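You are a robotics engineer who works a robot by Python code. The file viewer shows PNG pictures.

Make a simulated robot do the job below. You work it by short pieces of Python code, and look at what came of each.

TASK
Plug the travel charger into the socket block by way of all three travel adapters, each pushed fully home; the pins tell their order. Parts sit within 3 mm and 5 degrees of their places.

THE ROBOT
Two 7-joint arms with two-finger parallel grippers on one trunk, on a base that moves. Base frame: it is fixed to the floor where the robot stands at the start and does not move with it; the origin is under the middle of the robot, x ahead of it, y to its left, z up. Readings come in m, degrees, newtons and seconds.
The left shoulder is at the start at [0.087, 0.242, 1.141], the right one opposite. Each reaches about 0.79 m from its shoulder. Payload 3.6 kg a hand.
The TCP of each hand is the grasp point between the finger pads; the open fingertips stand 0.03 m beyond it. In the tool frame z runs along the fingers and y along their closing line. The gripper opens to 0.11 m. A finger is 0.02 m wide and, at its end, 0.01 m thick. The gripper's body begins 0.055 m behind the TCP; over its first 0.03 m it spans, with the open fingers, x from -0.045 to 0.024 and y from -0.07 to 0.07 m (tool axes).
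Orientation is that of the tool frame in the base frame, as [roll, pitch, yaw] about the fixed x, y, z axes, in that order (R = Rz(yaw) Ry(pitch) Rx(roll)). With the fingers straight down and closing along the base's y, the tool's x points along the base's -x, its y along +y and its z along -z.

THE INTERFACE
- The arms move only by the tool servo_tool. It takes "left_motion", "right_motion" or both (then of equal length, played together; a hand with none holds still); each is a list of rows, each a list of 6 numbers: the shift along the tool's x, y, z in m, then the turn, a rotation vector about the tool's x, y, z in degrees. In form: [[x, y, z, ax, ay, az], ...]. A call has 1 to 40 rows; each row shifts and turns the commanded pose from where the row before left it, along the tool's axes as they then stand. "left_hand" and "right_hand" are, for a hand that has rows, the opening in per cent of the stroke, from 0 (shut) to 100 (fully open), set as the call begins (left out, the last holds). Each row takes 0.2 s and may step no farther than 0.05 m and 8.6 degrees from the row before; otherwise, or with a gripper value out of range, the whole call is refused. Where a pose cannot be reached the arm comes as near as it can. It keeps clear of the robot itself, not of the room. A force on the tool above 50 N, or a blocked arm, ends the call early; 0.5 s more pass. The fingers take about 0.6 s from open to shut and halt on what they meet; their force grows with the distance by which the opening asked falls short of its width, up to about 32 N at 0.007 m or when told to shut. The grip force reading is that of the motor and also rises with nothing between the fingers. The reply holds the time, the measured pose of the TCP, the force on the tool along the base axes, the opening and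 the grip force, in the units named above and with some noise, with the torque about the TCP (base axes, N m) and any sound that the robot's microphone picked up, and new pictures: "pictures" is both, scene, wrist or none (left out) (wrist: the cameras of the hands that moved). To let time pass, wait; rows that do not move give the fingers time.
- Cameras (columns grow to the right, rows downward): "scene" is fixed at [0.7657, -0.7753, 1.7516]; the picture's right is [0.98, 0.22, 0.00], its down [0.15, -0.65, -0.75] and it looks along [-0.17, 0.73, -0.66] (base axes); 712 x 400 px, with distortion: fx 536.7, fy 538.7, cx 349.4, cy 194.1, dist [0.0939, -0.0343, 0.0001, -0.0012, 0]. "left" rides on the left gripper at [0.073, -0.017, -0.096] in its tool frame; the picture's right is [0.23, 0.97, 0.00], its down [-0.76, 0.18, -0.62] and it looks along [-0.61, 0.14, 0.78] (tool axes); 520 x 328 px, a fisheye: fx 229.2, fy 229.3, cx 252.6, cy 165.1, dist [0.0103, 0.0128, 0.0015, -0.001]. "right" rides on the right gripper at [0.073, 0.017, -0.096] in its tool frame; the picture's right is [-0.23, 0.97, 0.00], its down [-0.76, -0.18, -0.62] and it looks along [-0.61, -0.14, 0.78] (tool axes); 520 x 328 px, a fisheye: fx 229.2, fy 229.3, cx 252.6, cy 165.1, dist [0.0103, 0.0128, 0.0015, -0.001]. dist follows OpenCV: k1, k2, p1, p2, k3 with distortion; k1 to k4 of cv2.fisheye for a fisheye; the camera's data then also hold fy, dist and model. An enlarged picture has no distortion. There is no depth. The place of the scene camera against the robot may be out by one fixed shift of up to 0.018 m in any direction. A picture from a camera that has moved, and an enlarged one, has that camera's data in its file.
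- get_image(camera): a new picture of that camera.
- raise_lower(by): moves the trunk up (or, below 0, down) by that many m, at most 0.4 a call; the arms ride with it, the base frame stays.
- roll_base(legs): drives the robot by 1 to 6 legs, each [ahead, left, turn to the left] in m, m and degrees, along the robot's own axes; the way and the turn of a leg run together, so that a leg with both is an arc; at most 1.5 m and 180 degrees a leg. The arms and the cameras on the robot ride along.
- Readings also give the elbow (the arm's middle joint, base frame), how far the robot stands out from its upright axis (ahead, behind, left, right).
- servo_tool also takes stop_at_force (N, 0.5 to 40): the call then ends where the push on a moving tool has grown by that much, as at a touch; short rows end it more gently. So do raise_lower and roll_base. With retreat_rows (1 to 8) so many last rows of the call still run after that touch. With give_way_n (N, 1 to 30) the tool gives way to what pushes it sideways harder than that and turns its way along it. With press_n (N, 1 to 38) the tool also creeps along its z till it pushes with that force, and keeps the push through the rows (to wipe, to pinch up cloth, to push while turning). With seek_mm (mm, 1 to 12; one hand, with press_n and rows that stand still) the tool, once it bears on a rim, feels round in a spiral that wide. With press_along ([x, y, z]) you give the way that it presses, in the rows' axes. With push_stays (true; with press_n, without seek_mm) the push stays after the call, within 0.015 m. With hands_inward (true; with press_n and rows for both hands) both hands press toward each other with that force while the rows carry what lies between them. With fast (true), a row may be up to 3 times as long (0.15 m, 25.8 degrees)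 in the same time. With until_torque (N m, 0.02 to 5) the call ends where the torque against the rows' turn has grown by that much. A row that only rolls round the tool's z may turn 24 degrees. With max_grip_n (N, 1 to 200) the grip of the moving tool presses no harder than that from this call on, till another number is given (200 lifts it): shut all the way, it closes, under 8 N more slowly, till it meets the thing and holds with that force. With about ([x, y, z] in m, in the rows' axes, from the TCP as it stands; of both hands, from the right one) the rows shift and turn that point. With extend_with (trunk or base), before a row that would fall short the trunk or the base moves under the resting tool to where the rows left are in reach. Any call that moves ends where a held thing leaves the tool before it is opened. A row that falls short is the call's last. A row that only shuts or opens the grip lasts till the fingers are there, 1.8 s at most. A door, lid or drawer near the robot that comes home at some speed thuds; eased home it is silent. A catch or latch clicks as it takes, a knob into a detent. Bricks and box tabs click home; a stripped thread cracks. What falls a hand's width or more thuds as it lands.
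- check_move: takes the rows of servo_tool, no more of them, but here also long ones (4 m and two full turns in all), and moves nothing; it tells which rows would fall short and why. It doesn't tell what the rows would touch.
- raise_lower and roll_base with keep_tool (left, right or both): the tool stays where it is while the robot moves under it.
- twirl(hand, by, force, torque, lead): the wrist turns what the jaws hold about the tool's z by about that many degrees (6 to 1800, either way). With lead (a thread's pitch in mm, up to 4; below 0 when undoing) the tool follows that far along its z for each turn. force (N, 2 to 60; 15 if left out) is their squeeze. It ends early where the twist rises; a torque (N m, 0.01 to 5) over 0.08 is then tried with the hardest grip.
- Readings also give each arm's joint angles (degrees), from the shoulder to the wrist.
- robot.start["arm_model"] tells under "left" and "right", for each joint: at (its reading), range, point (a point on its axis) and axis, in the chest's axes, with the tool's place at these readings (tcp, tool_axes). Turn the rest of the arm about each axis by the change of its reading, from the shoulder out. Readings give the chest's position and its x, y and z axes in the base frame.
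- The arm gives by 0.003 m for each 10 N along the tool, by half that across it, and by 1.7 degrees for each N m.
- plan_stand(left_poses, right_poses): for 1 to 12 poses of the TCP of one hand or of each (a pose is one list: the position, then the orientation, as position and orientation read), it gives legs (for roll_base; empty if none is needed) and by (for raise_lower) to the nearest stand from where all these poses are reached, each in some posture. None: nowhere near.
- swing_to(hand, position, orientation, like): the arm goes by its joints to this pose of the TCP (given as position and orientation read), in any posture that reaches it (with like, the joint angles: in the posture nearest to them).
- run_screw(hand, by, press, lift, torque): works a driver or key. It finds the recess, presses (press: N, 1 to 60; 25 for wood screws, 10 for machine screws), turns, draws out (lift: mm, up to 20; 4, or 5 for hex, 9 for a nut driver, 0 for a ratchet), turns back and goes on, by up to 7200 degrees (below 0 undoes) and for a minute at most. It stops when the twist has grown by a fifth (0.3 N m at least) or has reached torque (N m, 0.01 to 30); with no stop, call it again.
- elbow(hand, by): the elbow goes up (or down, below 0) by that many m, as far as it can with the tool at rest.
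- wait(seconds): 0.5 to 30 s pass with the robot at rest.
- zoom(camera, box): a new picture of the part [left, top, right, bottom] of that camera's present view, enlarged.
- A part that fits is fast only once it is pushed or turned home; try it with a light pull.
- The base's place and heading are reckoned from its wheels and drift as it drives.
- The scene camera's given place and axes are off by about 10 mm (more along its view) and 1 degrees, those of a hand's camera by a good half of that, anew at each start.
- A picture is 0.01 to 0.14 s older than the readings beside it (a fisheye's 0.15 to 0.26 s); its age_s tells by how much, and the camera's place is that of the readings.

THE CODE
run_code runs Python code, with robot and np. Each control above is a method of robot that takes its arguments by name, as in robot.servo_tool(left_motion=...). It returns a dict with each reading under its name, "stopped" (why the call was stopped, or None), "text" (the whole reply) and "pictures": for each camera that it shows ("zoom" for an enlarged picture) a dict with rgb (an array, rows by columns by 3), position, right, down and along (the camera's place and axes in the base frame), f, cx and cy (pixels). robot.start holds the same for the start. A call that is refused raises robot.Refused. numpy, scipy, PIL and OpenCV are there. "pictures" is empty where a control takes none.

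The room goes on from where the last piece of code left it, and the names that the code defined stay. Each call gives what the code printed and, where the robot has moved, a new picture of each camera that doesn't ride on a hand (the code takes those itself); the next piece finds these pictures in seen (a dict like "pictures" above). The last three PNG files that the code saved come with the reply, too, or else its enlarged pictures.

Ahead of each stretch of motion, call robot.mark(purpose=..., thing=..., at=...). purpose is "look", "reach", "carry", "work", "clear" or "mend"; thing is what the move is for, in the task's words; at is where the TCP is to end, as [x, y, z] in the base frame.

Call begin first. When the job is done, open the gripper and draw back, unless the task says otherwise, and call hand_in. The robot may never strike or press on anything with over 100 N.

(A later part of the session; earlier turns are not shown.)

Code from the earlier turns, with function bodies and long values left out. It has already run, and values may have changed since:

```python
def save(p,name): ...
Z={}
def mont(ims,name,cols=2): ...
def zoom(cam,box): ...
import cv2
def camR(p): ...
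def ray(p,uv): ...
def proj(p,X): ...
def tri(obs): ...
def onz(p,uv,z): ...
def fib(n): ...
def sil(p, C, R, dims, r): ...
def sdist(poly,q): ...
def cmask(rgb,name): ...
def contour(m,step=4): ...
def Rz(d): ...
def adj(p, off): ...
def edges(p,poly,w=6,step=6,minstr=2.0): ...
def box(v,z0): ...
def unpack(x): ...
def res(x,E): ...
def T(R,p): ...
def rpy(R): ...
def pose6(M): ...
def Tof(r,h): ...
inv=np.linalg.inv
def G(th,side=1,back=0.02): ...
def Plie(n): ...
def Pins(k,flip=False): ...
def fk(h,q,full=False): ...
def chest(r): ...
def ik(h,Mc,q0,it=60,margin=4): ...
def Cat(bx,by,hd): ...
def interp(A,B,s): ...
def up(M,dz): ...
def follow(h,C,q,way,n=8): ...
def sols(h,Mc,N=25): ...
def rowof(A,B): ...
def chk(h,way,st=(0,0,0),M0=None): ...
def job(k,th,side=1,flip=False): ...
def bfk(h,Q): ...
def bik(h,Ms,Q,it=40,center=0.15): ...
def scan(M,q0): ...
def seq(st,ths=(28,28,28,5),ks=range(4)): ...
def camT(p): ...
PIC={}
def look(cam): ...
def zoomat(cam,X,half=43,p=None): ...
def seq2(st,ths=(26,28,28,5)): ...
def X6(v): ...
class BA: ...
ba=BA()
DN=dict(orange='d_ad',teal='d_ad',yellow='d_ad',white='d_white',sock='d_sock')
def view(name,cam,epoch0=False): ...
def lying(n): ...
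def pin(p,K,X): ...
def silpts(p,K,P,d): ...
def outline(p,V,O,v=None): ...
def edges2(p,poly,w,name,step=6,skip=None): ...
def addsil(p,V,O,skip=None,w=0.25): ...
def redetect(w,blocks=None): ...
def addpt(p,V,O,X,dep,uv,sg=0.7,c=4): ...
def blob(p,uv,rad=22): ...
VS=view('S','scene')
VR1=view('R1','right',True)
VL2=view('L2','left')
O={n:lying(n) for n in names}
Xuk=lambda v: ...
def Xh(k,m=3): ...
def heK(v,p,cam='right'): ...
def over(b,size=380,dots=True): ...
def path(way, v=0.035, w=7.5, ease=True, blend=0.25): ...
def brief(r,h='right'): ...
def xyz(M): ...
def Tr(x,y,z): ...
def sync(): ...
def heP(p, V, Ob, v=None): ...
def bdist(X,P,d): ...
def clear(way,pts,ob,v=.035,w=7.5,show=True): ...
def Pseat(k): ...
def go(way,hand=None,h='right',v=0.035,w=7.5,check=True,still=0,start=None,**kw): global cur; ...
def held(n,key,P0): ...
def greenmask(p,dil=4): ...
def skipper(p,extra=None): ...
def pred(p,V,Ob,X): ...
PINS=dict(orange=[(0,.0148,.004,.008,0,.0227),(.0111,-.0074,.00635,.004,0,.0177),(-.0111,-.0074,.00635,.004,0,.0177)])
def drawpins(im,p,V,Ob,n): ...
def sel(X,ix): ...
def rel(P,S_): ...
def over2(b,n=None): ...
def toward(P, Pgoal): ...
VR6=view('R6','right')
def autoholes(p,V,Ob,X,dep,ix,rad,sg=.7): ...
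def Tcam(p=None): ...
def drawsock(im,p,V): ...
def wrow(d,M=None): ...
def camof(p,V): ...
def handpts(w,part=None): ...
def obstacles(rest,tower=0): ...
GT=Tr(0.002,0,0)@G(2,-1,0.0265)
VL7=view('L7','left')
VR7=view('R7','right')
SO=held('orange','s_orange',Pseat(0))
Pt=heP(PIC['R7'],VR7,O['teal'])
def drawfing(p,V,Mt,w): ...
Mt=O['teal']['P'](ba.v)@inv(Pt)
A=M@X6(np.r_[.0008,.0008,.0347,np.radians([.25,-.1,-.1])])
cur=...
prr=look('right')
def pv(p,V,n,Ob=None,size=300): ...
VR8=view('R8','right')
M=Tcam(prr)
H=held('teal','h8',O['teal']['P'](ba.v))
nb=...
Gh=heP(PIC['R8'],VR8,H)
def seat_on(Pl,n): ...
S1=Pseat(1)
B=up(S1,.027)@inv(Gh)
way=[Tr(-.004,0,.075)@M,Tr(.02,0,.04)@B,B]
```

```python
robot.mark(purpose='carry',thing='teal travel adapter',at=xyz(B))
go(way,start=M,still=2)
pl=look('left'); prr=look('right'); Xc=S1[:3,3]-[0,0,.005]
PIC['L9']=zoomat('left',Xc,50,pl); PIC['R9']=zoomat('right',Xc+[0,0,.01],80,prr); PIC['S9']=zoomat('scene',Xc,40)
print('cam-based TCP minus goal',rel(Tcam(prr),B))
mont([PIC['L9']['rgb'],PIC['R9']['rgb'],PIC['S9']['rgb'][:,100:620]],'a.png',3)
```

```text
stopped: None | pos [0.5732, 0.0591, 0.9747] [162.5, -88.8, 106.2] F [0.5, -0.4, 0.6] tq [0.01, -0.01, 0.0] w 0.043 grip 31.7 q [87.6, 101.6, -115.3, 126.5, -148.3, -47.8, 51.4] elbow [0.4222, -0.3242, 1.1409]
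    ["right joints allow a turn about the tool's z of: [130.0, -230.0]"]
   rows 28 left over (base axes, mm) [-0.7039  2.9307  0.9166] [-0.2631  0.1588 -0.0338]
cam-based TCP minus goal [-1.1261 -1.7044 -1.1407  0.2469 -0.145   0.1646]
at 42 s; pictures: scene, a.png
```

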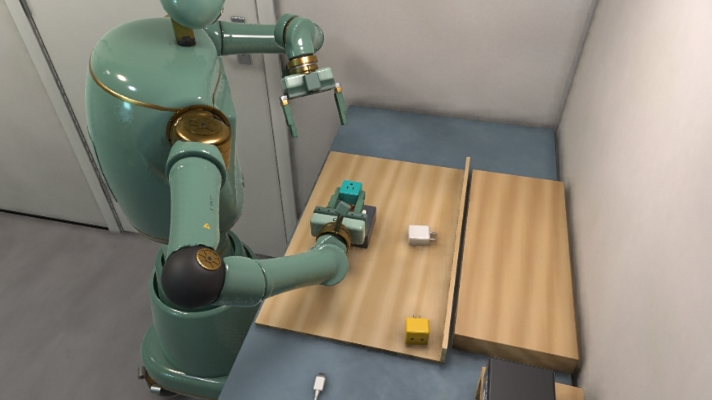

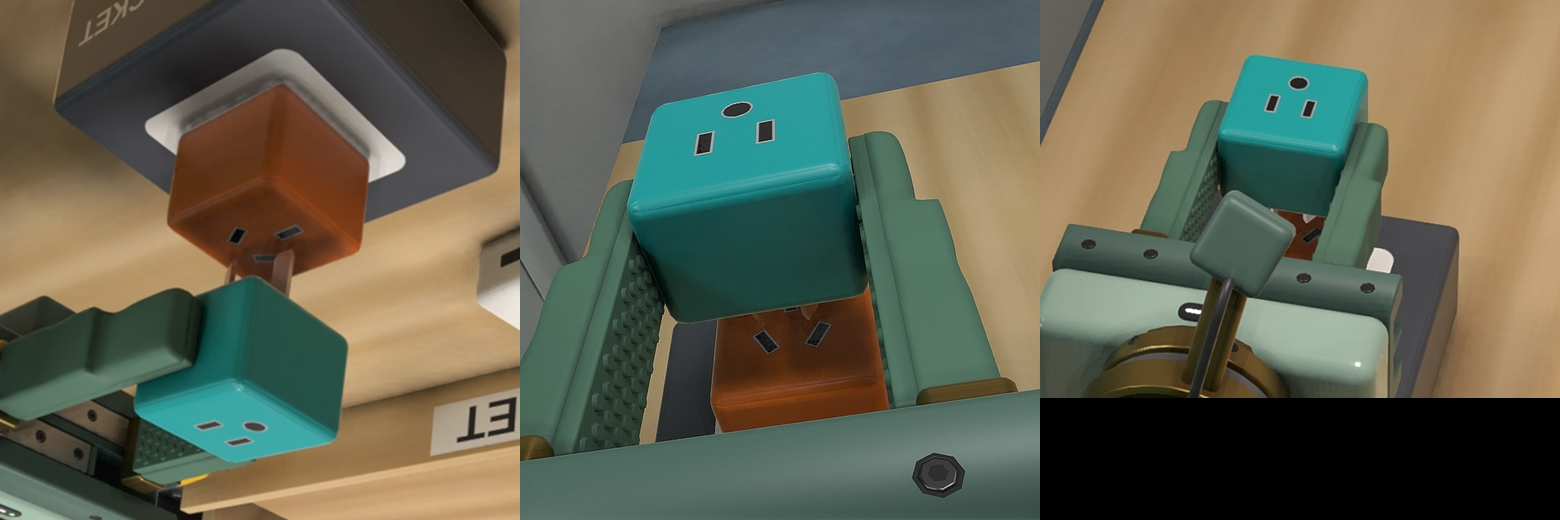

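```python
VL9=view('L9','left'); VR9=view('R9','right'); M9=Tcam(prr); H=held('teal','h9',M9@Gh)
def bl(k,uvs,rad): return [blob(PIC[k],a,rad) for a in uvs]
print(pred(PIC['L9'],VL9,H,Xh('h_us')(ba.v)).round(),pred(PIC['L9'],VL9,SO,Xh('h_au')(ba.v)).round(),pred(PIC['R9'],VR9,SO,Xh('h_au')(ba.v)).round())
nb=[addpt(PIC['L9'],VL9,H,Xh('h_us'),['h_us'],bl('L9',[(239,441),(208,426),(254,426)],15)),
 addpt(PIC['R9'],VR9,H,Xh('h_us'),['h_us'],bl('R9',[(246,131),(184,143),(216,110)],22)),
 addpt(PIC['S9'],VS,H,Xh('h_us'),['h_us'],bl('S9',[(370,109),(331,103),(358,83)],14)),
 addpt(PIC['L9'],VL9,SO,sel(Xh('h_au'),[1,2]),['h_au'],[(238,235),(289,233)],1),
 addpt(PIC['R9'],VR9,SO,sel(Xh('h_au'),[0,1]),['h_au'],[(298.5,334),(245.5,342.5)],1)]
fr=['h9','v_L9','v_R9']; ba.solve(fr,it=5)
nb+=[addsil(PIC['L9'],VL9,H,skip=lambda q:q[0]<205 and q[1]<385),addsil(PIC['R9'],VR9,H,skip=lambda q:(q[0]<150 and q[1]>200) or (q[0]>325 and 135<q[1]<285)),addsil(PIC['S9'],VS,H,skip=lambda q:q[1]>98),
 addsil(PIC['L9'],VL9,SO,skip=lambda q:q[1]>260 and 220<q[0]<300),addsil(PIC['L9'],VL9,O['sock'],skip=lambda q:q[1]>180 and 160<q[0]<375),addsil(PIC['R9'],VR9,SO,skip=lambda q:q[1]<322 or q[0]>300 or q[1]>425),addsil(PIC['S9'],VS,O['sock'],skip=lambda q:q[0]<450 or q[1]>375)]
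PIC['R9w']=zoomat('right',O['white']['P'](ba.v)[:3,3],43,prr); nb+=[addsil(PIC['R9w'],VR9,O['white'])]
for w in (7,4,3): redetect(w,nb); ba.solve(fr,it=3)
print('held - seat',rel(H['P'](ba.v),Pseat(1)),'vs orange',rel(H['P'](ba.v),seat_on(SO['P'](ba.v),'teal')))
ba.solve(it=3); sync()
for n in fr: print(n,ba.v[n],ba.sd[n])
print('held - seat',rel(H['P'](ba.v),Pseat(1)),'vs orange',rel(H['P'](ba.v),seat_on(SO['P'](ba.v),'teal')))
for b in nb: print(b['kind'],b['V'].get('name'),b['O'].get('n'),round(float(np.median(np.abs(b['f'](ba.v)))),2),end='; ')
print('in hand now vs before',rel(heP(PIC['R9'],VR9,H),Gh))
mont([over2(nb[5],'teal'),over2(nb[6],'teal'),over2(nb[10])],'a.png',3)
```

```text
[[237. 440.]
 [206. 423.]
 [253. 424.]] [[268. 258.]
 [238. 236.]
 [290. 233.]] [[302. 333.]
 [250. 341.]
 [275. 300.]]
held - seat [-0.1676 -1.7936 26.1109  0.4236 -0.5824  0.0401] vs orange [-0.1012 -1.6251 26.1746  0.2249 -0.6636 -0.2694]
h9 [ 0.0003  0.0008 -0.0001  0.001   0.0018  0.0076] [0.0006 0.0004 0.0005 0.0046 0.0049 0.0041]
v_L9 [-0.0002 -0.0001  0.0005 -0.0004  0.0005  0.002 ] [0.0005 0.0005 0.0005 0.0012 0.0012 0.0011]
v_R9 [ 0.0006  0.      0.0001  0.0001  0.0007 -0.0006] [0.0004 0.0005 0.0004 0.0014 0.0012 0.001 ]
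held - seat [-0.2609 -1.7174 26.119   0.3381 -0.5827  0.1621] vs orange [ 0.0638 -1.4649 26.2212  0.0407 -0.2681 -0.1073]
pt L9 teal 0.4; pt R9 teal 0.23; pt S teal 0.45; pt L9 orange 0.46; pt R9 orange 0.48; sil L9 teal 0.49; sil R9 teal 0.47; sil S teal 0.36; sil L9 orange 0.7; sil L9 sock 0.36; sil R9 orange 0.59; sil S sock 0.4; sil R9 white 1.19; in hand now vs before [-0.0142  0.0934  0.0435 -0.0562  0.0976 -0.3814]
at 42 s; pictures: a.png
```

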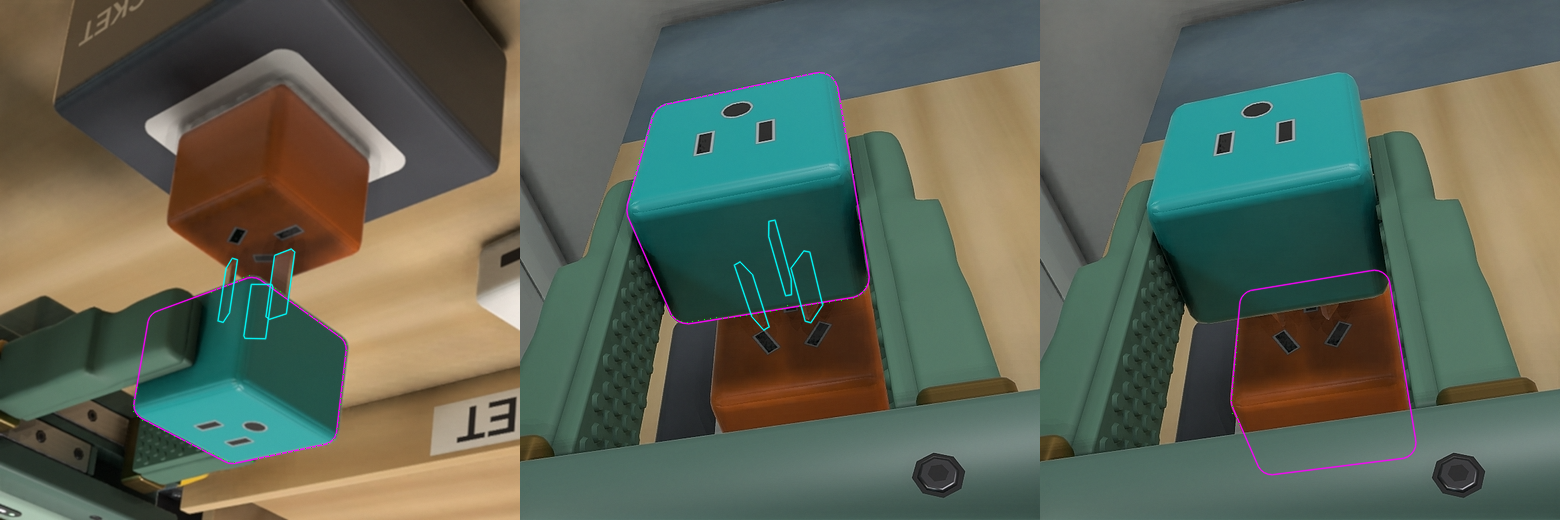

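```python
def plug(P,Sg,M,hover,stop=13):
    global cur
    M1=up(Sg,hover)@inv(P)@M
    rows=[rowof(M,M1),wrow([0,0,-.001],M1)]; left=hover-.001+.001; n=int(np.ceil(left/.003))
    rows+=[wrow([0,0,-left/n],M1)]*n
    cur=robot.servo_tool(right_motion=rows,stop_at_force=stop); brief(cur)
    Mn=Tcam(); print('held - seat now',rel(Mn@inv(M)@P,Sg)); return Mn
P9=H['P'](ba.v); S1=interp(Pseat(1),seat_on(SO['P'](ba.v),'teal'),0.7)
robot.mark(purpose='work',thing='teal travel adapter into the orange one',at=xyz(S1@inv(P9)@M9))
Mn=plug(P9,S1,M9,.0228)
Xc=S1[:3,3]-[0,0,.01]
mont([zoomat('left',Xc,43)['rgb'],zoomat('right',Xc+[0,0,.01],80)['rgb']],'a.png')
```

```text
stopped: stopped in row 10 (right hand): the force on the tool changed by as much as was asked; the commanded pose now lies on the row's line, as far along as the tool got | pos [0.5721, 0.0605, 0.9531] [169.7, -89.0, 98.8] F [1.5, -3.0, 0.2] tq [0.0, -0.05, 0.0] w 0.043 grip 32.6 q [86.4, 98.6, -118.5, 124.0, -143.8, -49.6, 45.4] elbow [0.4352, -0.319, 1.135]
    ["right joints allow a turn about the tool's z of: [130.0, -230.0]", "stopped in row 10 (right hand): the force on the tool changed by as much as was asked; the commanded pose now lies on the row's line, as far along as the tool got"]
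held - seat now [-0.9708 -0.0597  4.3723  0.3835 -0.1731 -0.2666]
at 45 s; pictures: scene, a.png
```

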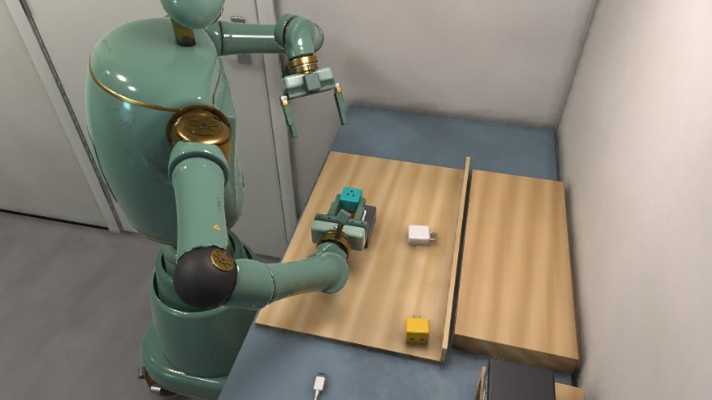

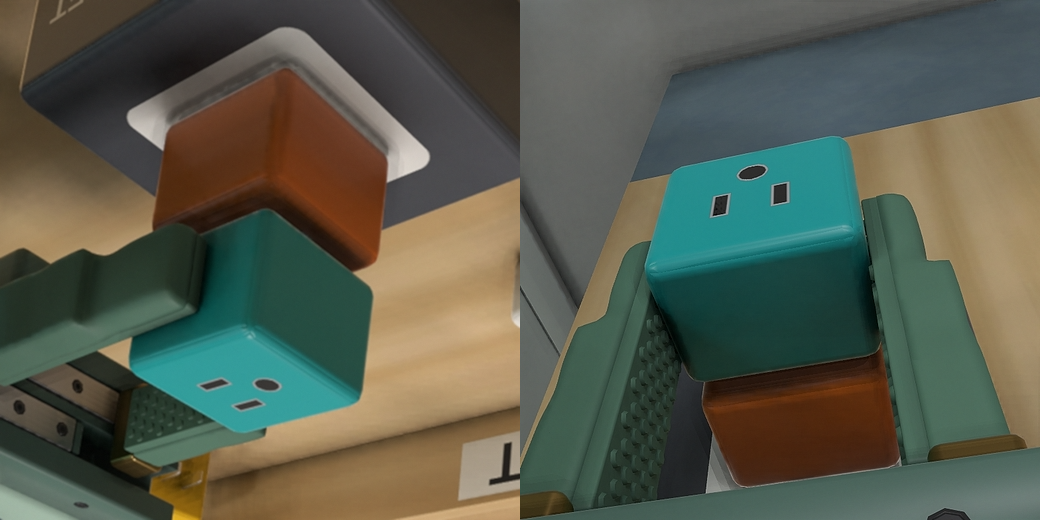

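```python
cur=robot.servo_tool(right_motion=[[0.]*6]*7,press_n=30,press_along=wrow([0,0,-1])[:3]); brief(cur)
print('held - seat now',rel(Tcam()@inv(M9)@P9,S1))
mont([zoomat('left',Xc,43)['rgb'],zoomat('right',Xc+[0,0,.01],80)['rgb']],'a.png')
```

```text
stopped: None | pos [0.5721, 0.0604, 0.9484] [107.2, -89.7, 161.2] F [5.0, -4.9, 31.1] tq [0.13, -0.08, -0.08] w 0.043 grip 31.6 q [85.8, 97.3, -119.4, 122.8, -141.4, -51.3, 43.2] elbow [0.4416, -0.3145, 1.1336]
    ["right joints allow a turn about the tool's z of: [130.0, -220.0]", 'heard: snap']
held - seat now [-0.0111 -0.1039  0.7662  1.1201 -0.4897 -0.3882]
at 46 s; pictures: scene, a.png
```

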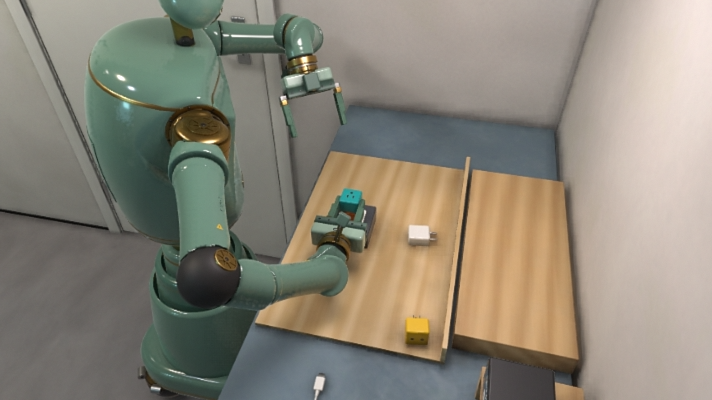

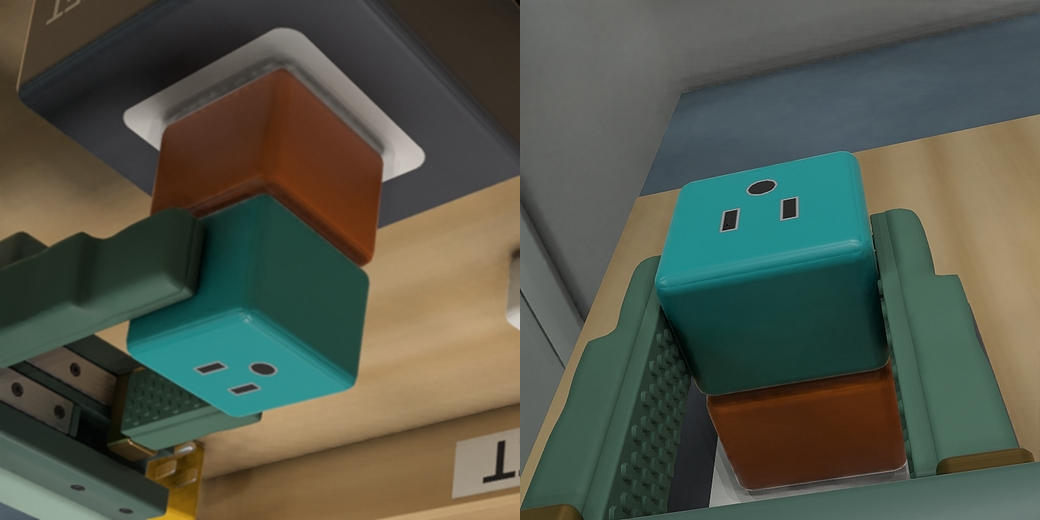

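```python
robot.mark(purpose='clear',thing='teal travel adapter',at=xyz(Tof(cur,'right')))
cur=robot.servo_tool(right_motion=[wrow([.0003,-.0004,.0033])]*2); brief(cur)
M=Tcam(); print('held - seat now',rel(M@inv(M9)@P9,S1))
A=O['yellow']['P'](ba.v)@GT
way=[M@Tr(0.003,0,-.05),A@Tr(0,0,-.10),A@Tr(0,0,-.036)]
D=clear(way,handpts(.06),obstacles(['white','yellow'],2)); print((D[:,-3]*1e3).round())
print(robot.check_move(right_motion=path([M]+way+[A]))['text'])
X=handpts(.057)@A[:3,:3].T+A[:3,3]; print({k:round(float(bdist(X,*o))*1e3,1) for k,o in obstacles(['yellow'],2).items()})
```

```text
stopped: None | pos [0.5722, 0.0607, 0.9487] [162.5, -89.2, 106.0] F [0.3, -2.3, 7.6] tq [0.13, -0.01, -0.07] w 0.043 grip 32.0 q [85.5, 97.8, -118.6, 123.4, -142.7, -50.2, 44.0] elbow [0.4395, -0.313, 1.133]
    ["right joints allow a turn about the tool's z of: [130.0, -230.0]"]
held - seat now [-0.6973 -0.131   0.6046  0.5578 -0.3331 -0.2992]
{'board': (49, 5), 'rail': (14, 27), 'shelf': (32, 27), 'boxes': (44, 27), 'sock': (41, 0), 'white': (113, 0), 'yellow': (13, 27), 'tower': (7, 0), 'Lfing': (155, 0), 'Lbody': (237, 0)} 28
[  7.  23.  30.  34.  38.  43.  48.  55.  64.  76.  89. 103. 117. 124. 132. 142. 155. 169. 182. 195. 206. 216. 223. 230. 236. 230. 224. 222.]
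every row is in reach
{'board': 18.0, 'rail': 6.2, 'shelf': 26.9, 'boxes': 43.2, 'sock': 191.2, 'yellow': 6.7, 'tower': 218.7, 'Lfing': 379.5, 'Lbody': 418.1}
at 47 s; pictures: scene
```

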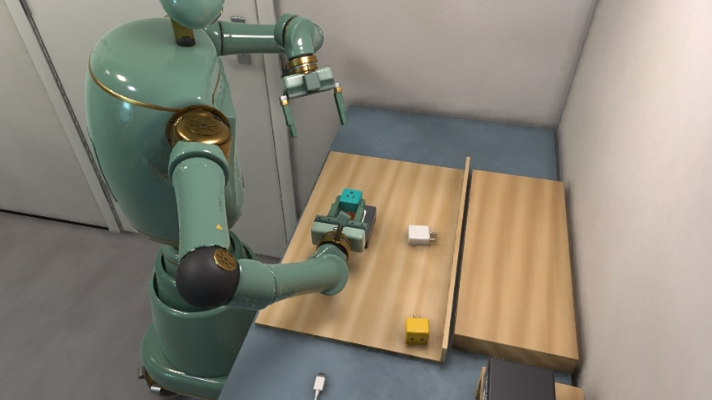

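```python
cur=robot.servo_tool(right_motion=[wrow([0,-.0003,.002])],right_hand=56); brief(cur)
robot.mark(purpose='reach',thing='yellow travel adapter',at=xyz(A))
go(way,start=Tcam(),still=2)
prr=look('right'); pl=look('left'); Xy=O['yellow']['P'](ba.v)[:3,3]
PIC['R10']=zoomat('right',Xy+[0,0,.01],75,prr); PIC['L10y']=zoomat('left',Xy+[0,0,.015],25,pl); PIC['S10y']=zoomat('scene',Xy+[0,0,.015],40)
PIC['L10']=zoomat('left',Pseat(0)[:3,3]+[0,0,.012],48,pl); PIC['S10']=zoomat('scene',Pseat(0)[:3,3],46)
mont([PIC[k]['rgb'] for k in('R10','L10y','L10')],'a.png',3); mont([PIC[k]['rgb'] for k in('S10y','S10')],'b.png',2)
print('cam-based TCP minus goal',rel(Tcam(prr),way[-1]))
```

```text
stopped: None | pos [0.5724, 0.0609, 0.9489] [-174.8, -88.7, 83.4] F [-0.8, 0.4, -0.4] tq [0.0, 0.03, -0.03] w 0.0613 grip 0.1 q [85.4, 98.1, -118.1, 123.6, -143.6, -49.5, 45.0] elbow [0.4379, -0.3169, 1.1348]
    ["right joints allow a turn about the tool's z of: [130.0, -230.0]"]
stopped: None | pos [0.7579, -0.1678, 0.936] [-180.0, 2.2, -80.7] F [-0.4, 0.2, 0.6] tq [0.0, 0.02, 0.02] w 0.0613 grip 0.1 q [52.3, 87.1, -42.4, 87.6, -124.3, 107.3, 74.7] elbow [0.4914, -0.2845, 1.1312]
    ["right joints allow a turn about the tool's z of: [120.0, -240.0]"]
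   rows 30 left over (base axes, mm) [-0.1782  0.4472  0.367 ] [-0.1975 -0.0317 -0.3438]
cam-based TCP minus goal [ 0.3608  1.2217 -0.6864  0.1418  0.0455  0.3107]
at 54 s; pictures: scene, a.png, b.png
```

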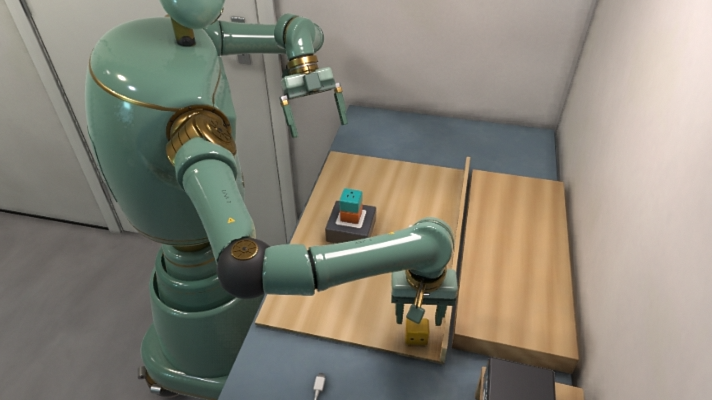

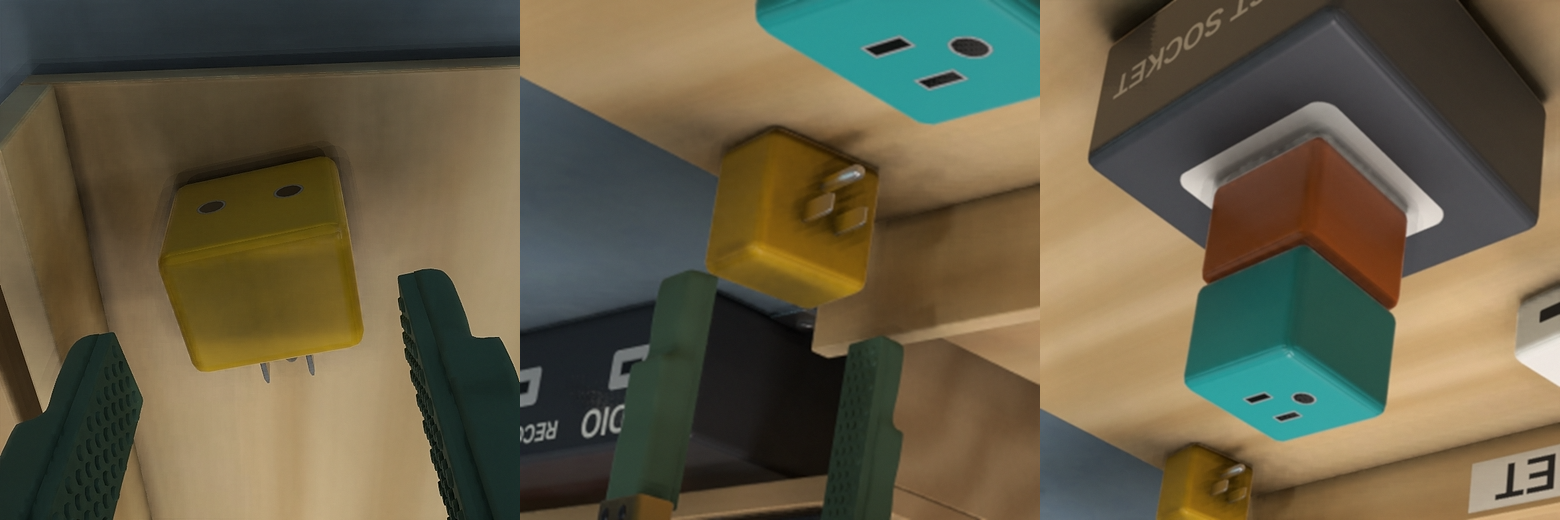

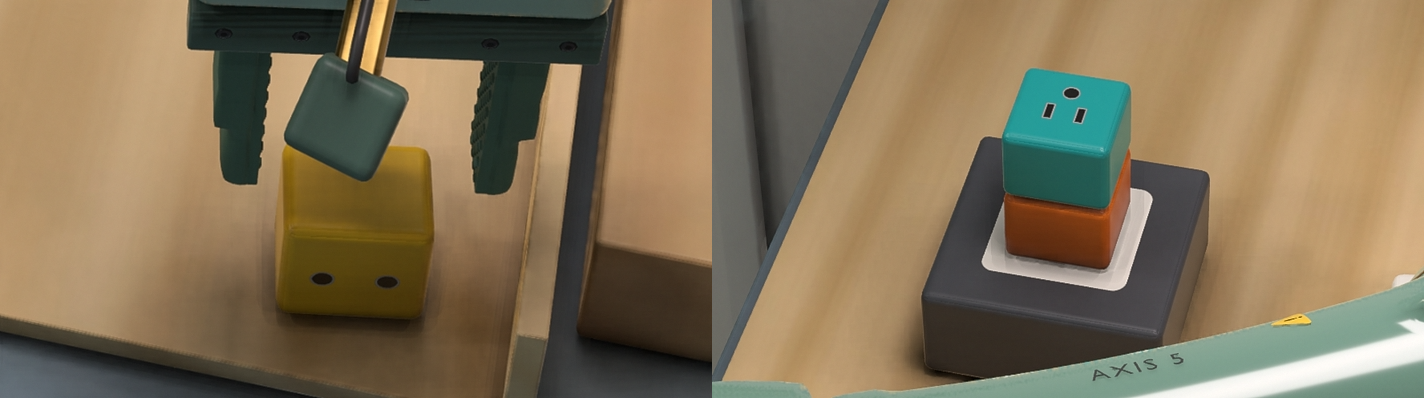

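```python
VL10=view('L10','left'); VR10=view('R10','right')
STl=held('teal','s_teal',Pseat(1))
nb=[addpt(PIC['L10'],VL10,STl,Xh('h_us'),['h_us'],bl('L10',[(248,417),(218,399),(264,399)],14)),addpt(PIC['S10'],VS,STl,Xh('h_us'),['h_us'],bl('S10',[(367,116),(337,110),(359,93)],12)),
 addpt(PIC['L10y'],VL10,STl,Xh('h_us'),['h_us'],bl('L10y',[(422,80),(368,47),(450,47)],28),1),
 addpt(PIC['R10'],VR10,O['yellow'],Xh('h_eu',2),['h_eu'],[(288,191),(211.5,207)],1),
 addsil(PIC['L10'],VL10,STl),addsil(PIC['S10'],VS,STl),addsil(PIC['L10'],VL10,SO,skip=lambda q:q[1]>285 and q[0]<355),addsil(PIC['L10'],VL10,O['sock'],skip=lambda q:q[1]>240 and 160<q[0]<372),
 addsil(PIC['R10'],VR10,O['yellow']),addsil(PIC['L10y'],VL10,O['yellow'])]
fr=['s_teal','v_L10','v_R10']; ba.solve(fr,it=3)
for w in (7,4): redetect(w,nb); ba.solve(fr,it=3)
redetect(3,nb); ba.solve(it=2); sync()
for n in ('c_right','v_L10','v_R10','p_yellow','p_sock','d_ad','h_eu'): print(n,ba.v[n])
print('orange - seat',rel(SO['P'](ba.v),Pseat(0))); print('teal - seat',rel(STl['P'](ba.v),Pseat(1)))
Pt=heP(PIC['R10'],VR10,O['yellow']); g1=np.array(rowof(np.eye(4),Pt@GT)); g2=np.array(rowof(Tcam(prr),O['yellow']['P'](ba.v)@GT)); print(g1,g2)
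Mt=O['yellow']['P'](ba.v)@inv(Pt)
mont([drawfing(PIC['R10'],VR10,Mt,.0613),drawfing(PIC['L10y'],VL10,Mt,.0613),drawfing(PIC['S10y'],VS,Mt,.0613)[:,100:620]],'a.png',3)
```

```text
c_right [ 0.003  -0.0027 -0.01   -0.0071  0.0037 -0.0134]
v_L10 [-0.0005 -0.0002 -0.0007 -0.0007 -0.     -0.0007]
v_R10 [-0.0002  0.0002 -0.0002 -0.0003 -0.0003 -0.0001]
p_yellow [ 0.7576 -0.1672  1.7272]
p_sock [ 0.5728  0.0886 -0.0274]
d_ad [0.034  0.0436 0.0437 0.0044]
h_eu [ 0.0095 -0.0004  0.    ]
orange - seat [-0.1291 -0.065  -0.0821  0.3244 -0.2502  0.1258]
teal - seat [-0.0887 -0.4991  0.3242  1.297  -0.1017 -0.0497]
[0.0012 0.0009 0.0356 0.0134 0.1607 0.3037] [0.0012 0.0006 0.0353 0.0336 0.1471 0.3066]
at 54 s; pictures: a.png
```

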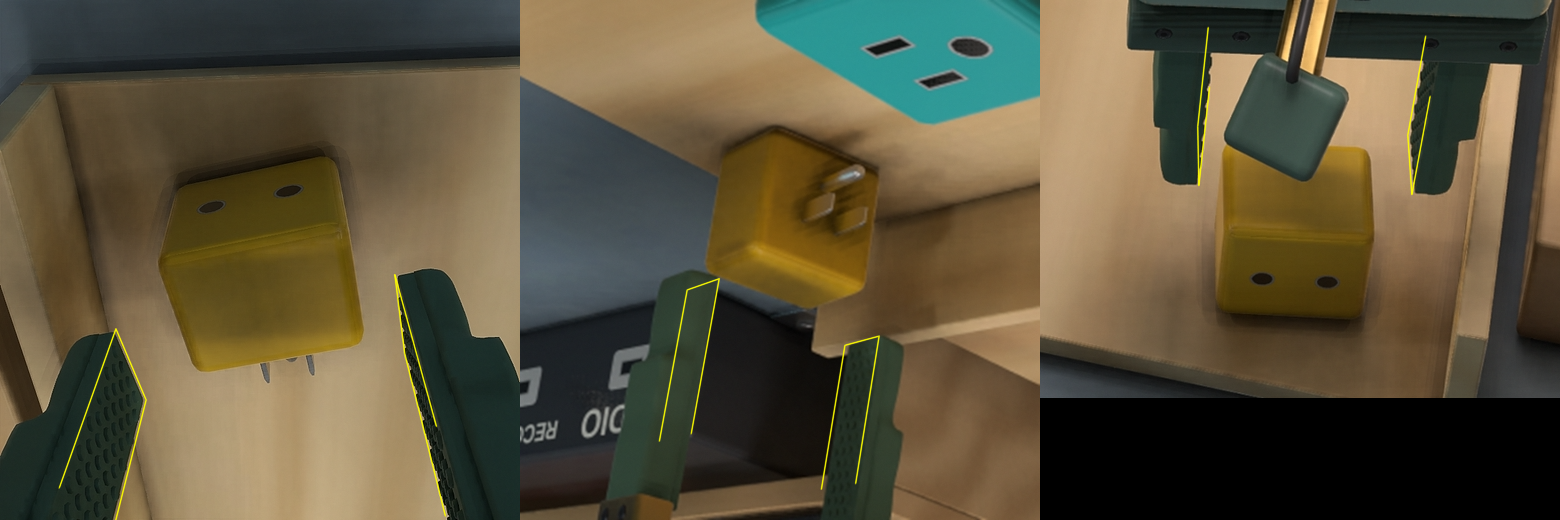

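```python
GY=Tr(0.001,0,0)@G(2,-1,0.016)
M=Tcam(prr); A=M@interp(Pt,inv(M)@O['yellow']['P'](ba.v),.5)@GY
X=handpts(.054)@A[:3,:3].T+A[:3,3]; print({k:round(float(bdist(X,*o))*1e3,1) for k,o in obstacles(['yellow'],2).items()})
robot.mark(purpose='reach',thing='yellow travel adapter',at=xyz(A))
go([A],hand=49.5,v=0.012,start=M,stop_at_force=8)
if cur['stopped'] is None:
    cur=robot.servo_tool(right_motion=[[0]*6],right_hand=0); brief(cur)
prr=look('right'); M=Tcam(prr); print(rel(M,A))
PIC['R11']=zoomat('right',Xy,75,prr); PIC['S11']=zoomat('scene',Xy+[0,0,.015],40)
VR11=view('R11','right'); H=held('yellow','h11',O['yellow']['P'](ba.v))
mont([over2(dict(p=PIC['R11'],V=VR11,O=H,E=[])),PIC['S11']['rgb'][:,100:620]],'a.png',2); print(pred(PIC['R11'],VR11,H,Xh('h_eu',2)(ba.v)))
```

```text
{'board': 7.4, 'rail': 7.4, 'shelf': 28.3, 'boxes': 42.9, 'sock': 188.8, 'yellow': 5.1, 'tower': 219.3, 'Lfing': 381.0, 'Lbody': 418.8}
stopped: None | pos [0.7575, -0.1681, 0.8888] [179.9, 2.1, -81.2] F [-0.9, 0.4, -0.4] tq [0.0, 0.02, -0.02] w 0.0541 grip 0.1 q [47.4, 85.9, -44.6, 86.4, -120.5, 97.6, 79.2] elbow [0.4926, -0.2857, 1.1204]
    ["right joints allow a turn about the tool's z of: [90.0, -250.0]"]
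   rows 6 left over (base axes, mm) [-0.104   1.3198  0.9373] [-0.0917 -0.1053  0.1575]
stopped: None | pos [0.7576, -0.1682, 0.889] [179.9, 2.3, -81.2] F [0.0, 0.4, -0.5] tq [0.03, -0.02, 0.0] w 0.0434 grip 32.0 q [47.4, 85.8, -44.6, 86.3, -120.5, 97.8, 79.0] elbow [0.4926, -0.2857, 1.1204]
    ["right joints allow a turn about the tool's z of: [90.0, -250.0]"]
[-0.1774 -0.9016 -0.4824  0.1433  0.2276 -0.1702]
[[293.1161 183.6672]
 [192.1308 203.7523]]
at 57 s; pictures: scene, a.png
```

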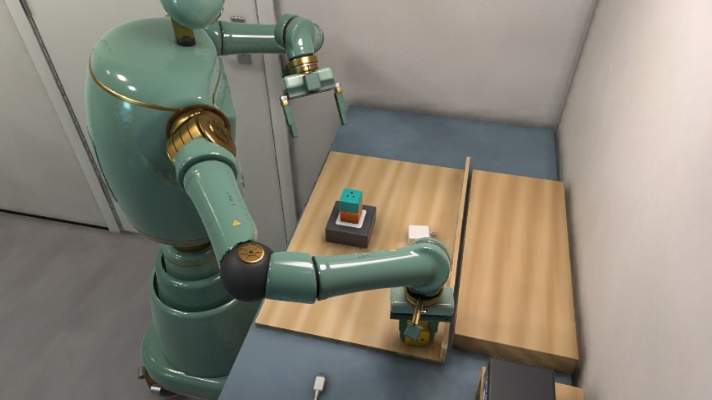

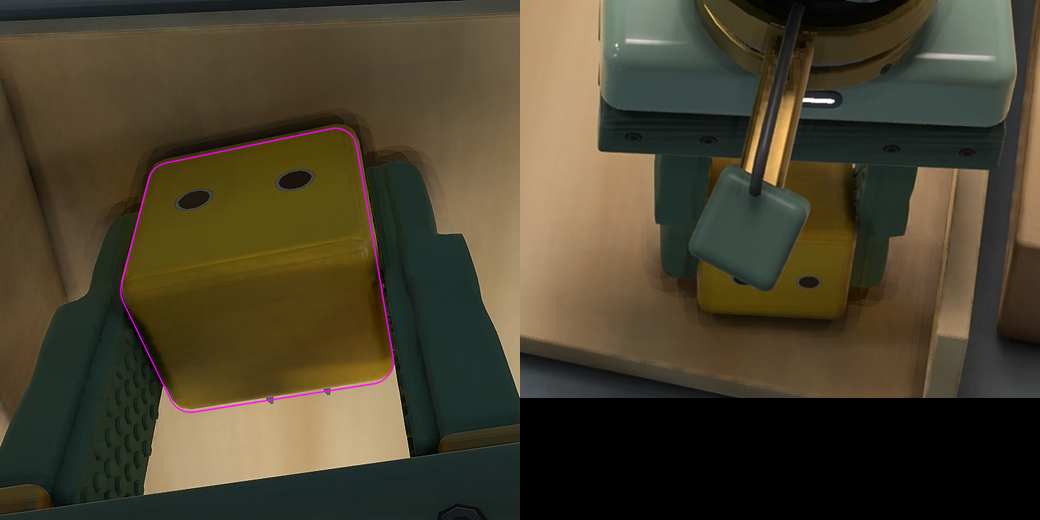

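```python
nb=[addpt(PIC['R11'],VR11,H,Xh('h_eu',2),['h_eu'],[(294.5,180),(194,199.5)],1),addsil(PIC['R11'],VR11,H,skip=lambda q:(q[0]<165 and q[1]>300) or (q[0]>360 and 160<q[1]<360))]
ba.solve(['h11'],it=3)
for w in (5,3): redetect(w,nb); ba.solve(['h11'],it=3)
Gh=heP(PIC['R11'],VR11,H); print('in hand vs plan',rel(Gh,inv(GY)))
S2=seat_on(STl['P'](ba.v),'yellow'); B=S2@Tr(-.028,0,0)@inv(Gh)
way=[Tr(-.004,0,.085)@M,Tr(.01,-.015,.025)@B,B]
D=clear(way,handpts(.044,(Gh,ba.v['d_ad'],.021)),obstacles(['white'],2)); print((D[:,-3]*1e3).round())
robot.mark(purpose='carry',thing='yellow travel adapter',at=xyz(B))
go(way,start=M,still=2)
pl=look('left'); prr=look('right'); Xc=S2[:3,3]-[0,0,.008]
PIC['L12']=zoomat('left',Xc,52,pl); PIC['R12']=zoomat('right',Xc+[0,0,.012],85,prr); PIC['S12']=zoomat('scene',Xc,42)
print('cam-based TCP minus goal',rel(Tcam(prr),B))
mont([PIC['L12']['rgb'],PIC['R12']['rgb'],PIC['S12']['rgb'][:,100:620]],'a.png',3)
```

```text
in hand vs plan [-0.1636 -0.1143 -0.2908 -0.0412  0.4067 -0.1294]
{'board': (17, 0), 'rail': (15, 0), 'shelf': (35, 0), 'boxes': (43, 0), 'sock': (73, 27), 'white': (126, 27), 'tower': (8, 27), 'Lfing': (107, 27), 'Lbody': (173, 26)} 28
[220. 222. 223. 220. 213. 206. 197. 185. 172. 160. 148. 136. 125. 112. 100.  89.  77.  66.  55.  46.  37.  31.  29.  29.  30.  31.  17.   8.]
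stopped: None | pos [0.5718, 0.0703, 1.0094] [-176.8, -88.8, 85.1] F [-0.6, 0.1, 0.1] tq [0.02, 0.01, 0.04] w 0.0434 grip 31.7 q [78.5, 103.5, -101.0, 131.2, -147.4, -43.4, 53.9] elbow [0.4182, -0.324, 1.1547]
    ["right joints allow a turn about the tool's z of: [130.0, -240.0]"]
   rows 30 left over (base axes, mm) [0.4949 0.6753 1.6934] [ 0.0906 -0.0051  0.1186]
cam-based TCP minus goal [-0.6074  0.7445 -0.5719 -0.0414  0.0188 -0.2357]
at 63 s; pictures: scene, a.png
```

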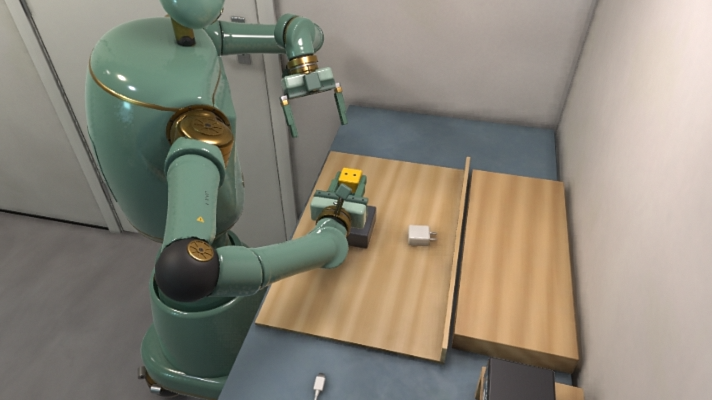

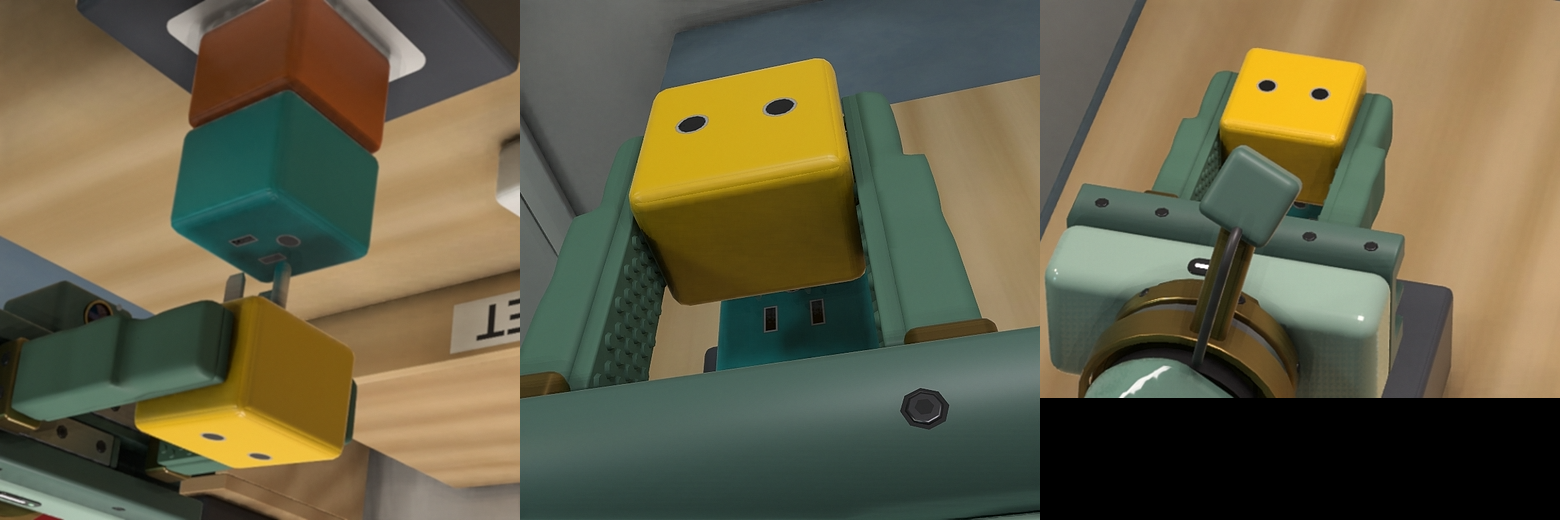

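```python
VL12=view('L12','left'); VR12=view('R12','right'); M12=Tcam(prr); H=held('yellow','h12',M12@Gh)
Xe=Xh('h_eu',2)
print(pred(PIC['L12'],VL12,H,Xe(ba.v)).round(),pred(PIC['L12'],VL12,STl,Xh('h_us')(ba.v)).round(),pred(PIC['R12'],VR12,STl,Xh('h_us')(ba.v)).round())
nb=[addpt(PIC['L12'],VL12,H,Xe,['h_eu'],bl('L12',[(259,456),(213,437)],15)),
 addpt(PIC['R12'],VR12,H,Xe,['h_eu'],bl('R12',[(260,106),(172,124)],24)),
 addpt(PIC['S12'],VS,H,Xe,['h_eu'],bl('S12',[(380,94),(327,86)],14)),
 addpt(PIC['L12'],VL12,STl,Xh('h_us'),['h_us'],[(273,258.5),(243,240.5),(288,241)],1),
 addpt(PIC['R12'],VR12,STl,sel(Xh('h_us'),[0,1]),['h_us'],[(296.5,312),(250.5,319)],1)]
fr=['h12','v_L12','v_R12']; ba.solve(fr,it=5)
PIC['L12s']=zoomat('left',[.573,.088,.88],50,pl)
nb+=[addsil(PIC['L12'],VL12,H,skip=lambda q:q[0]<240 and q[1]<405),addsil(PIC['R12'],VR12,H,skip=lambda q:(q[0]<150 and q[1]>205) or (q[0]>318 and 95<q[1]<270)),addsil(PIC['S12'],VS,H,skip=lambda q:q[1]>135),
 addsil(PIC['L12'],VL12,STl,skip=lambda q:q[1]>258 and 220<q[0]<300),addsil(PIC['L12'],VL12,SO,skip=lambda q:q[1]>128 and q[0]<375),addsil(PIC['R12'],VR12,STl,skip=lambda q:q[1]<305 or q[0]>300 or q[1]>365),addsil(PIC['L12s'],VL12,O['sock'],skip=lambda q:q[1]>360 and 170<q[0]<350)]
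PIC['R12w']=zoomat('right',O['white']['P'](ba.v)[:3,3],43,prr); nb+=[addsil(PIC['R12w'],VR12,O['white'])]
for w in (7,4,3): redetect(w,nb); ba.solve(fr,it=3)
print('vs teal',rel(H['P'](ba.v),seat_on(STl['P'](ba.v),'yellow')))
ba.solve(it=3); sync()
for n in fr: print(n,ba.v[n],ba.sd[n])
S2=seat_on(STl['P'](ba.v),'yellow'); P12=H['P'](ba.v)
print('vs teal',rel(P12,S2),'\nin the seat frame (a,w,u)',np.array(rowof(S2,P12))*[1e3,1e3,1e3,1,1,1],'\nteal - seat',rel(STl['P'](ba.v),Pseat(1)))
for b in nb: print(b['kind'],b['V'].get('name'),b['O'].get('n'),round(float(np.median(np.abs(b['f'](ba.v)))),2),end='; ')
print('in hand now vs before',rel(heP(PIC['R12'],VR12,H),Gh))
mont([over2(nb[5],'yellow'),over2(nb[6],'yellow'),over2(nb[11])],'a.png',3)
```

```text
[[259. 456.]
 [212. 436.]] [[270. 257.]
 [241. 239.]
 [286. 240.]] [[299. 315.]
 [252. 322.]
 [274. 286.]]
vs teal [-0.3952 -0.8596 26.9767 -0.0541 -0.1515 -0.5475]
h12 [ 0.0001  0.0001  0.001   0.0026 -0.0036 -0.0015] [0.0005 0.0003 0.0004 0.005  0.005  0.0038]
v_L12 [-0.0004  0.     -0.0003  0.0004 -0.0003  0.0004] [0.0004 0.0004 0.0004 0.0011 0.0012 0.001 ]
v_R12 [ 0.0003  0.0007  0.0005  0.0001 -0.0004 -0.0021] [0.0003 0.0004 0.0004 0.0013 0.0012 0.001 ]
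vs teal [-0.5258 -0.9365 27.0335 -0.3459 -0.2923 -0.4243] 
in the seat frame (a,w,u) [-27.0451  -0.6627   0.2952   0.4189  -0.3351   0.3119] 
teal - seat [-0.1888 -0.32    0.1106  1.3977  0.3072 -0.037 ]
pt L12 yellow 0.05; pt R12 yellow 0.36; pt S yellow 0.32; pt L12 teal 0.64; pt R12 teal 0.32; sil L12 yellow 0.44; sil R12 yellow 0.25; sil S yellow 0.47; sil L12 teal 1.0; sil L12 orange 0.77; sil R12 teal 0.51; sil L12 sock 0.24; sil R12 white 0.99; in hand now vs before [ 0.7144  0.0961 -0.9677 -0.2366 -0.232   0.1754]
at 63 s; pictures: a.png
```

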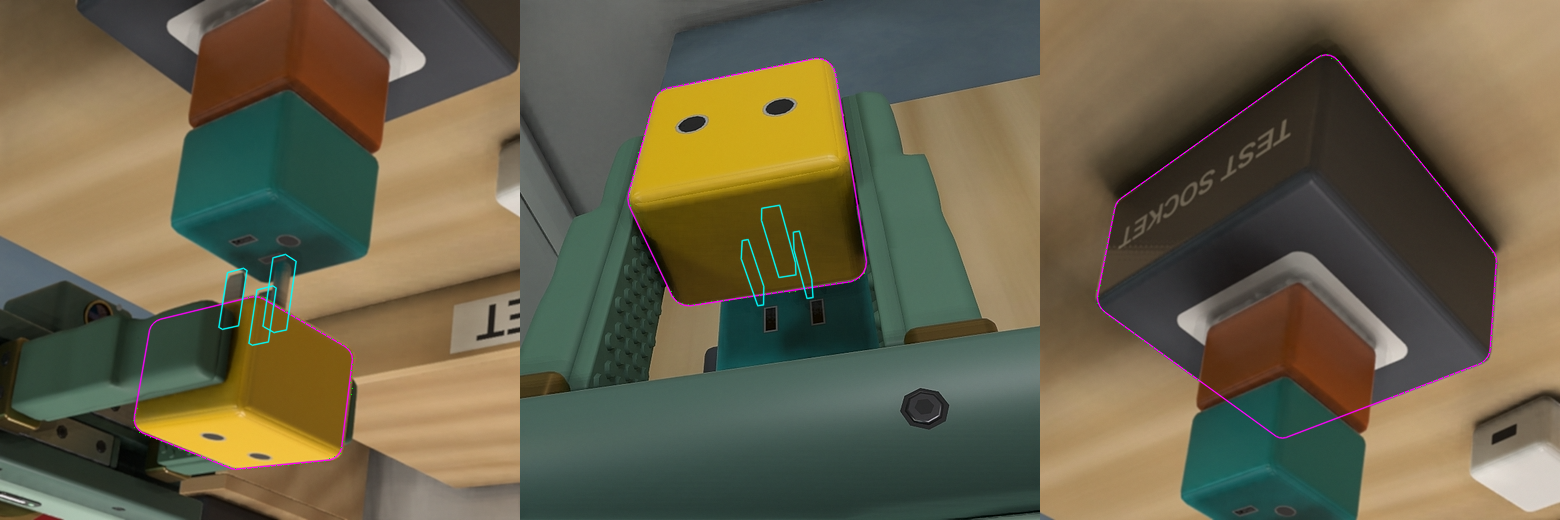

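```python
def plug(P,Sg,M,hover,stop=13):
    global cur
    M1=Sg@Tr(-hover,0,0)@inv(P)@M; ax=Sg[:3,0]
    rows=[rowof(M,M1),wrow(.001*ax,M1)]; n=int(np.ceil(hover/.003))
    rows+=[wrow(ax*hover/n,M1)]*n
    cur=robot.servo_tool(right_motion=rows,stop_at_force=stop); brief(cur)
    Mn=Tcam(); print('held - seat now',rel(Mn@inv(M)@P,Sg)); return Mn
def seat_half(Pl,n,k,f=.5):
    face=Pl@Tr(-ba.v['d_ad'][0]/2,0,0); R=interp(Pseat(k),Pl,f)[:3,:3]; return T(R,face[:3,3])@Tr(-ba.v[DN[n]][0]/2,0,0)
S2=seat_half(STl['P'](ba.v),'yellow',2)
robot.mark(purpose='work',thing='yellow travel adapter into the teal one',at=xyz(S2@inv(P12)@M12))
Mn=plug(P12,S2,M12,.0238)
Xc=S2[:3,3]-[0,0,.02]
mont([zoomat('left',Xc,48)['rgb'],zoomat('right',Xc+[0,0,.02],85)['rgb']],'a.png')
```

```text
stopped: stopped in row 10 (right hand): the force on the tool changed by as much as was asked; the commanded pose now lies on the row's line, as far along as the tool got | pos [0.5729, 0.0735, 0.9869] [-179.6, -88.9, 88.3] F [-2.4, 1.0, -4.1] tq [-0.01, 0.07, 0.0] w 0.0434 grip 32.0 q [77.0, 100.5, -103.6, 128.5, -144.9, -45.3, 49.1] elbow [0.4309, -0.3172, 1.1488]
    ["right joints allow a turn about the tool's z of: [130.0, -230.0]", "stopped in row 10 (right hand): the force on the tool changed by as much as was asked; the commanded pose now lies on the row's line, as far along as the tool got"]
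held - seat now [-0.3029 -0.2992  3.3233  0.4208 -0.2699  0.1308]
at 66 s; pictures: scene, a.png
```

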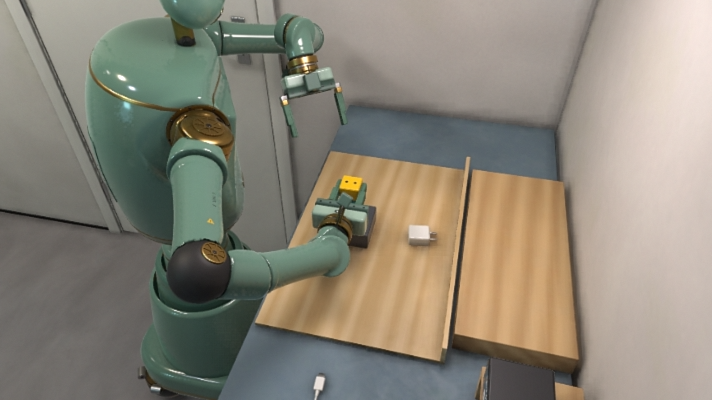

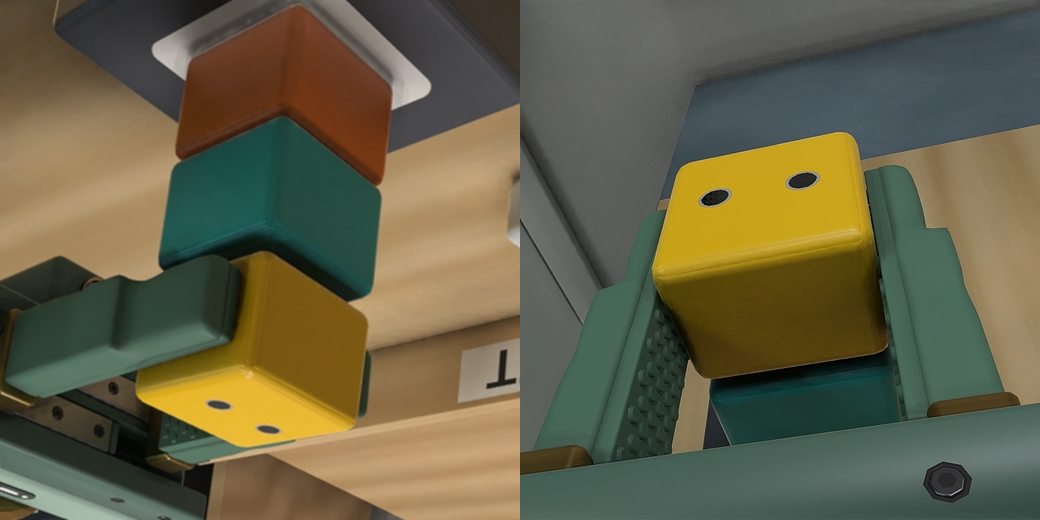

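```python
def wrow6(d,a,M=None):
    M=Tof(cur,'right') if M is None else M; return [float(x) for x in np.r_[M[:3,:3].T@np.array(d,float),M[:3,:3].T@np.array(a,float)]]
rows=[[0.]*6]+[wrow6([0,.0002,0],[-.47,0,0])]*3+[[0.]*6]*3
cur=robot.servo_tool(right_motion=rows,press_n=30,press_along=wrow([0,0,-1])[:3]); brief(cur)
print('held - seat now',rel(Tcam()@inv(M12)@P12,S2),'vs plumb',rel(Tcam()@inv(M12)@P12,Pseat(2)))
mont([zoomat('left',Xc,48)['rgb'],zoomat('right',Xc+[0,0,.02],85)['rgb']],'a.png')
```

```text
stopped: None | pos [0.5712, 0.0724, 0.9824] [172.9, -87.8, 96.3] F [-0.9, -1.7, 29.7] tq [0.1, 0.18, -0.05] w 0.0434 grip 31.9 q [76.1, 99.9, -102.8, 127.8, -146.1, -44.9, 49.8] elbow [0.436, -0.318, 1.1512]
    ["right joints allow a turn about the tool's z of: [130.0, -230.0]", 'heard: snap']
held - seat now [-0.3055 -1.0875 -0.6112 -0.6252 -0.4649  0.5888] vs plumb [-0.3577 -2.0297 -0.5071  0.0729 -0.3078  0.5723]
at 67 s; pictures: scene, a.png
```

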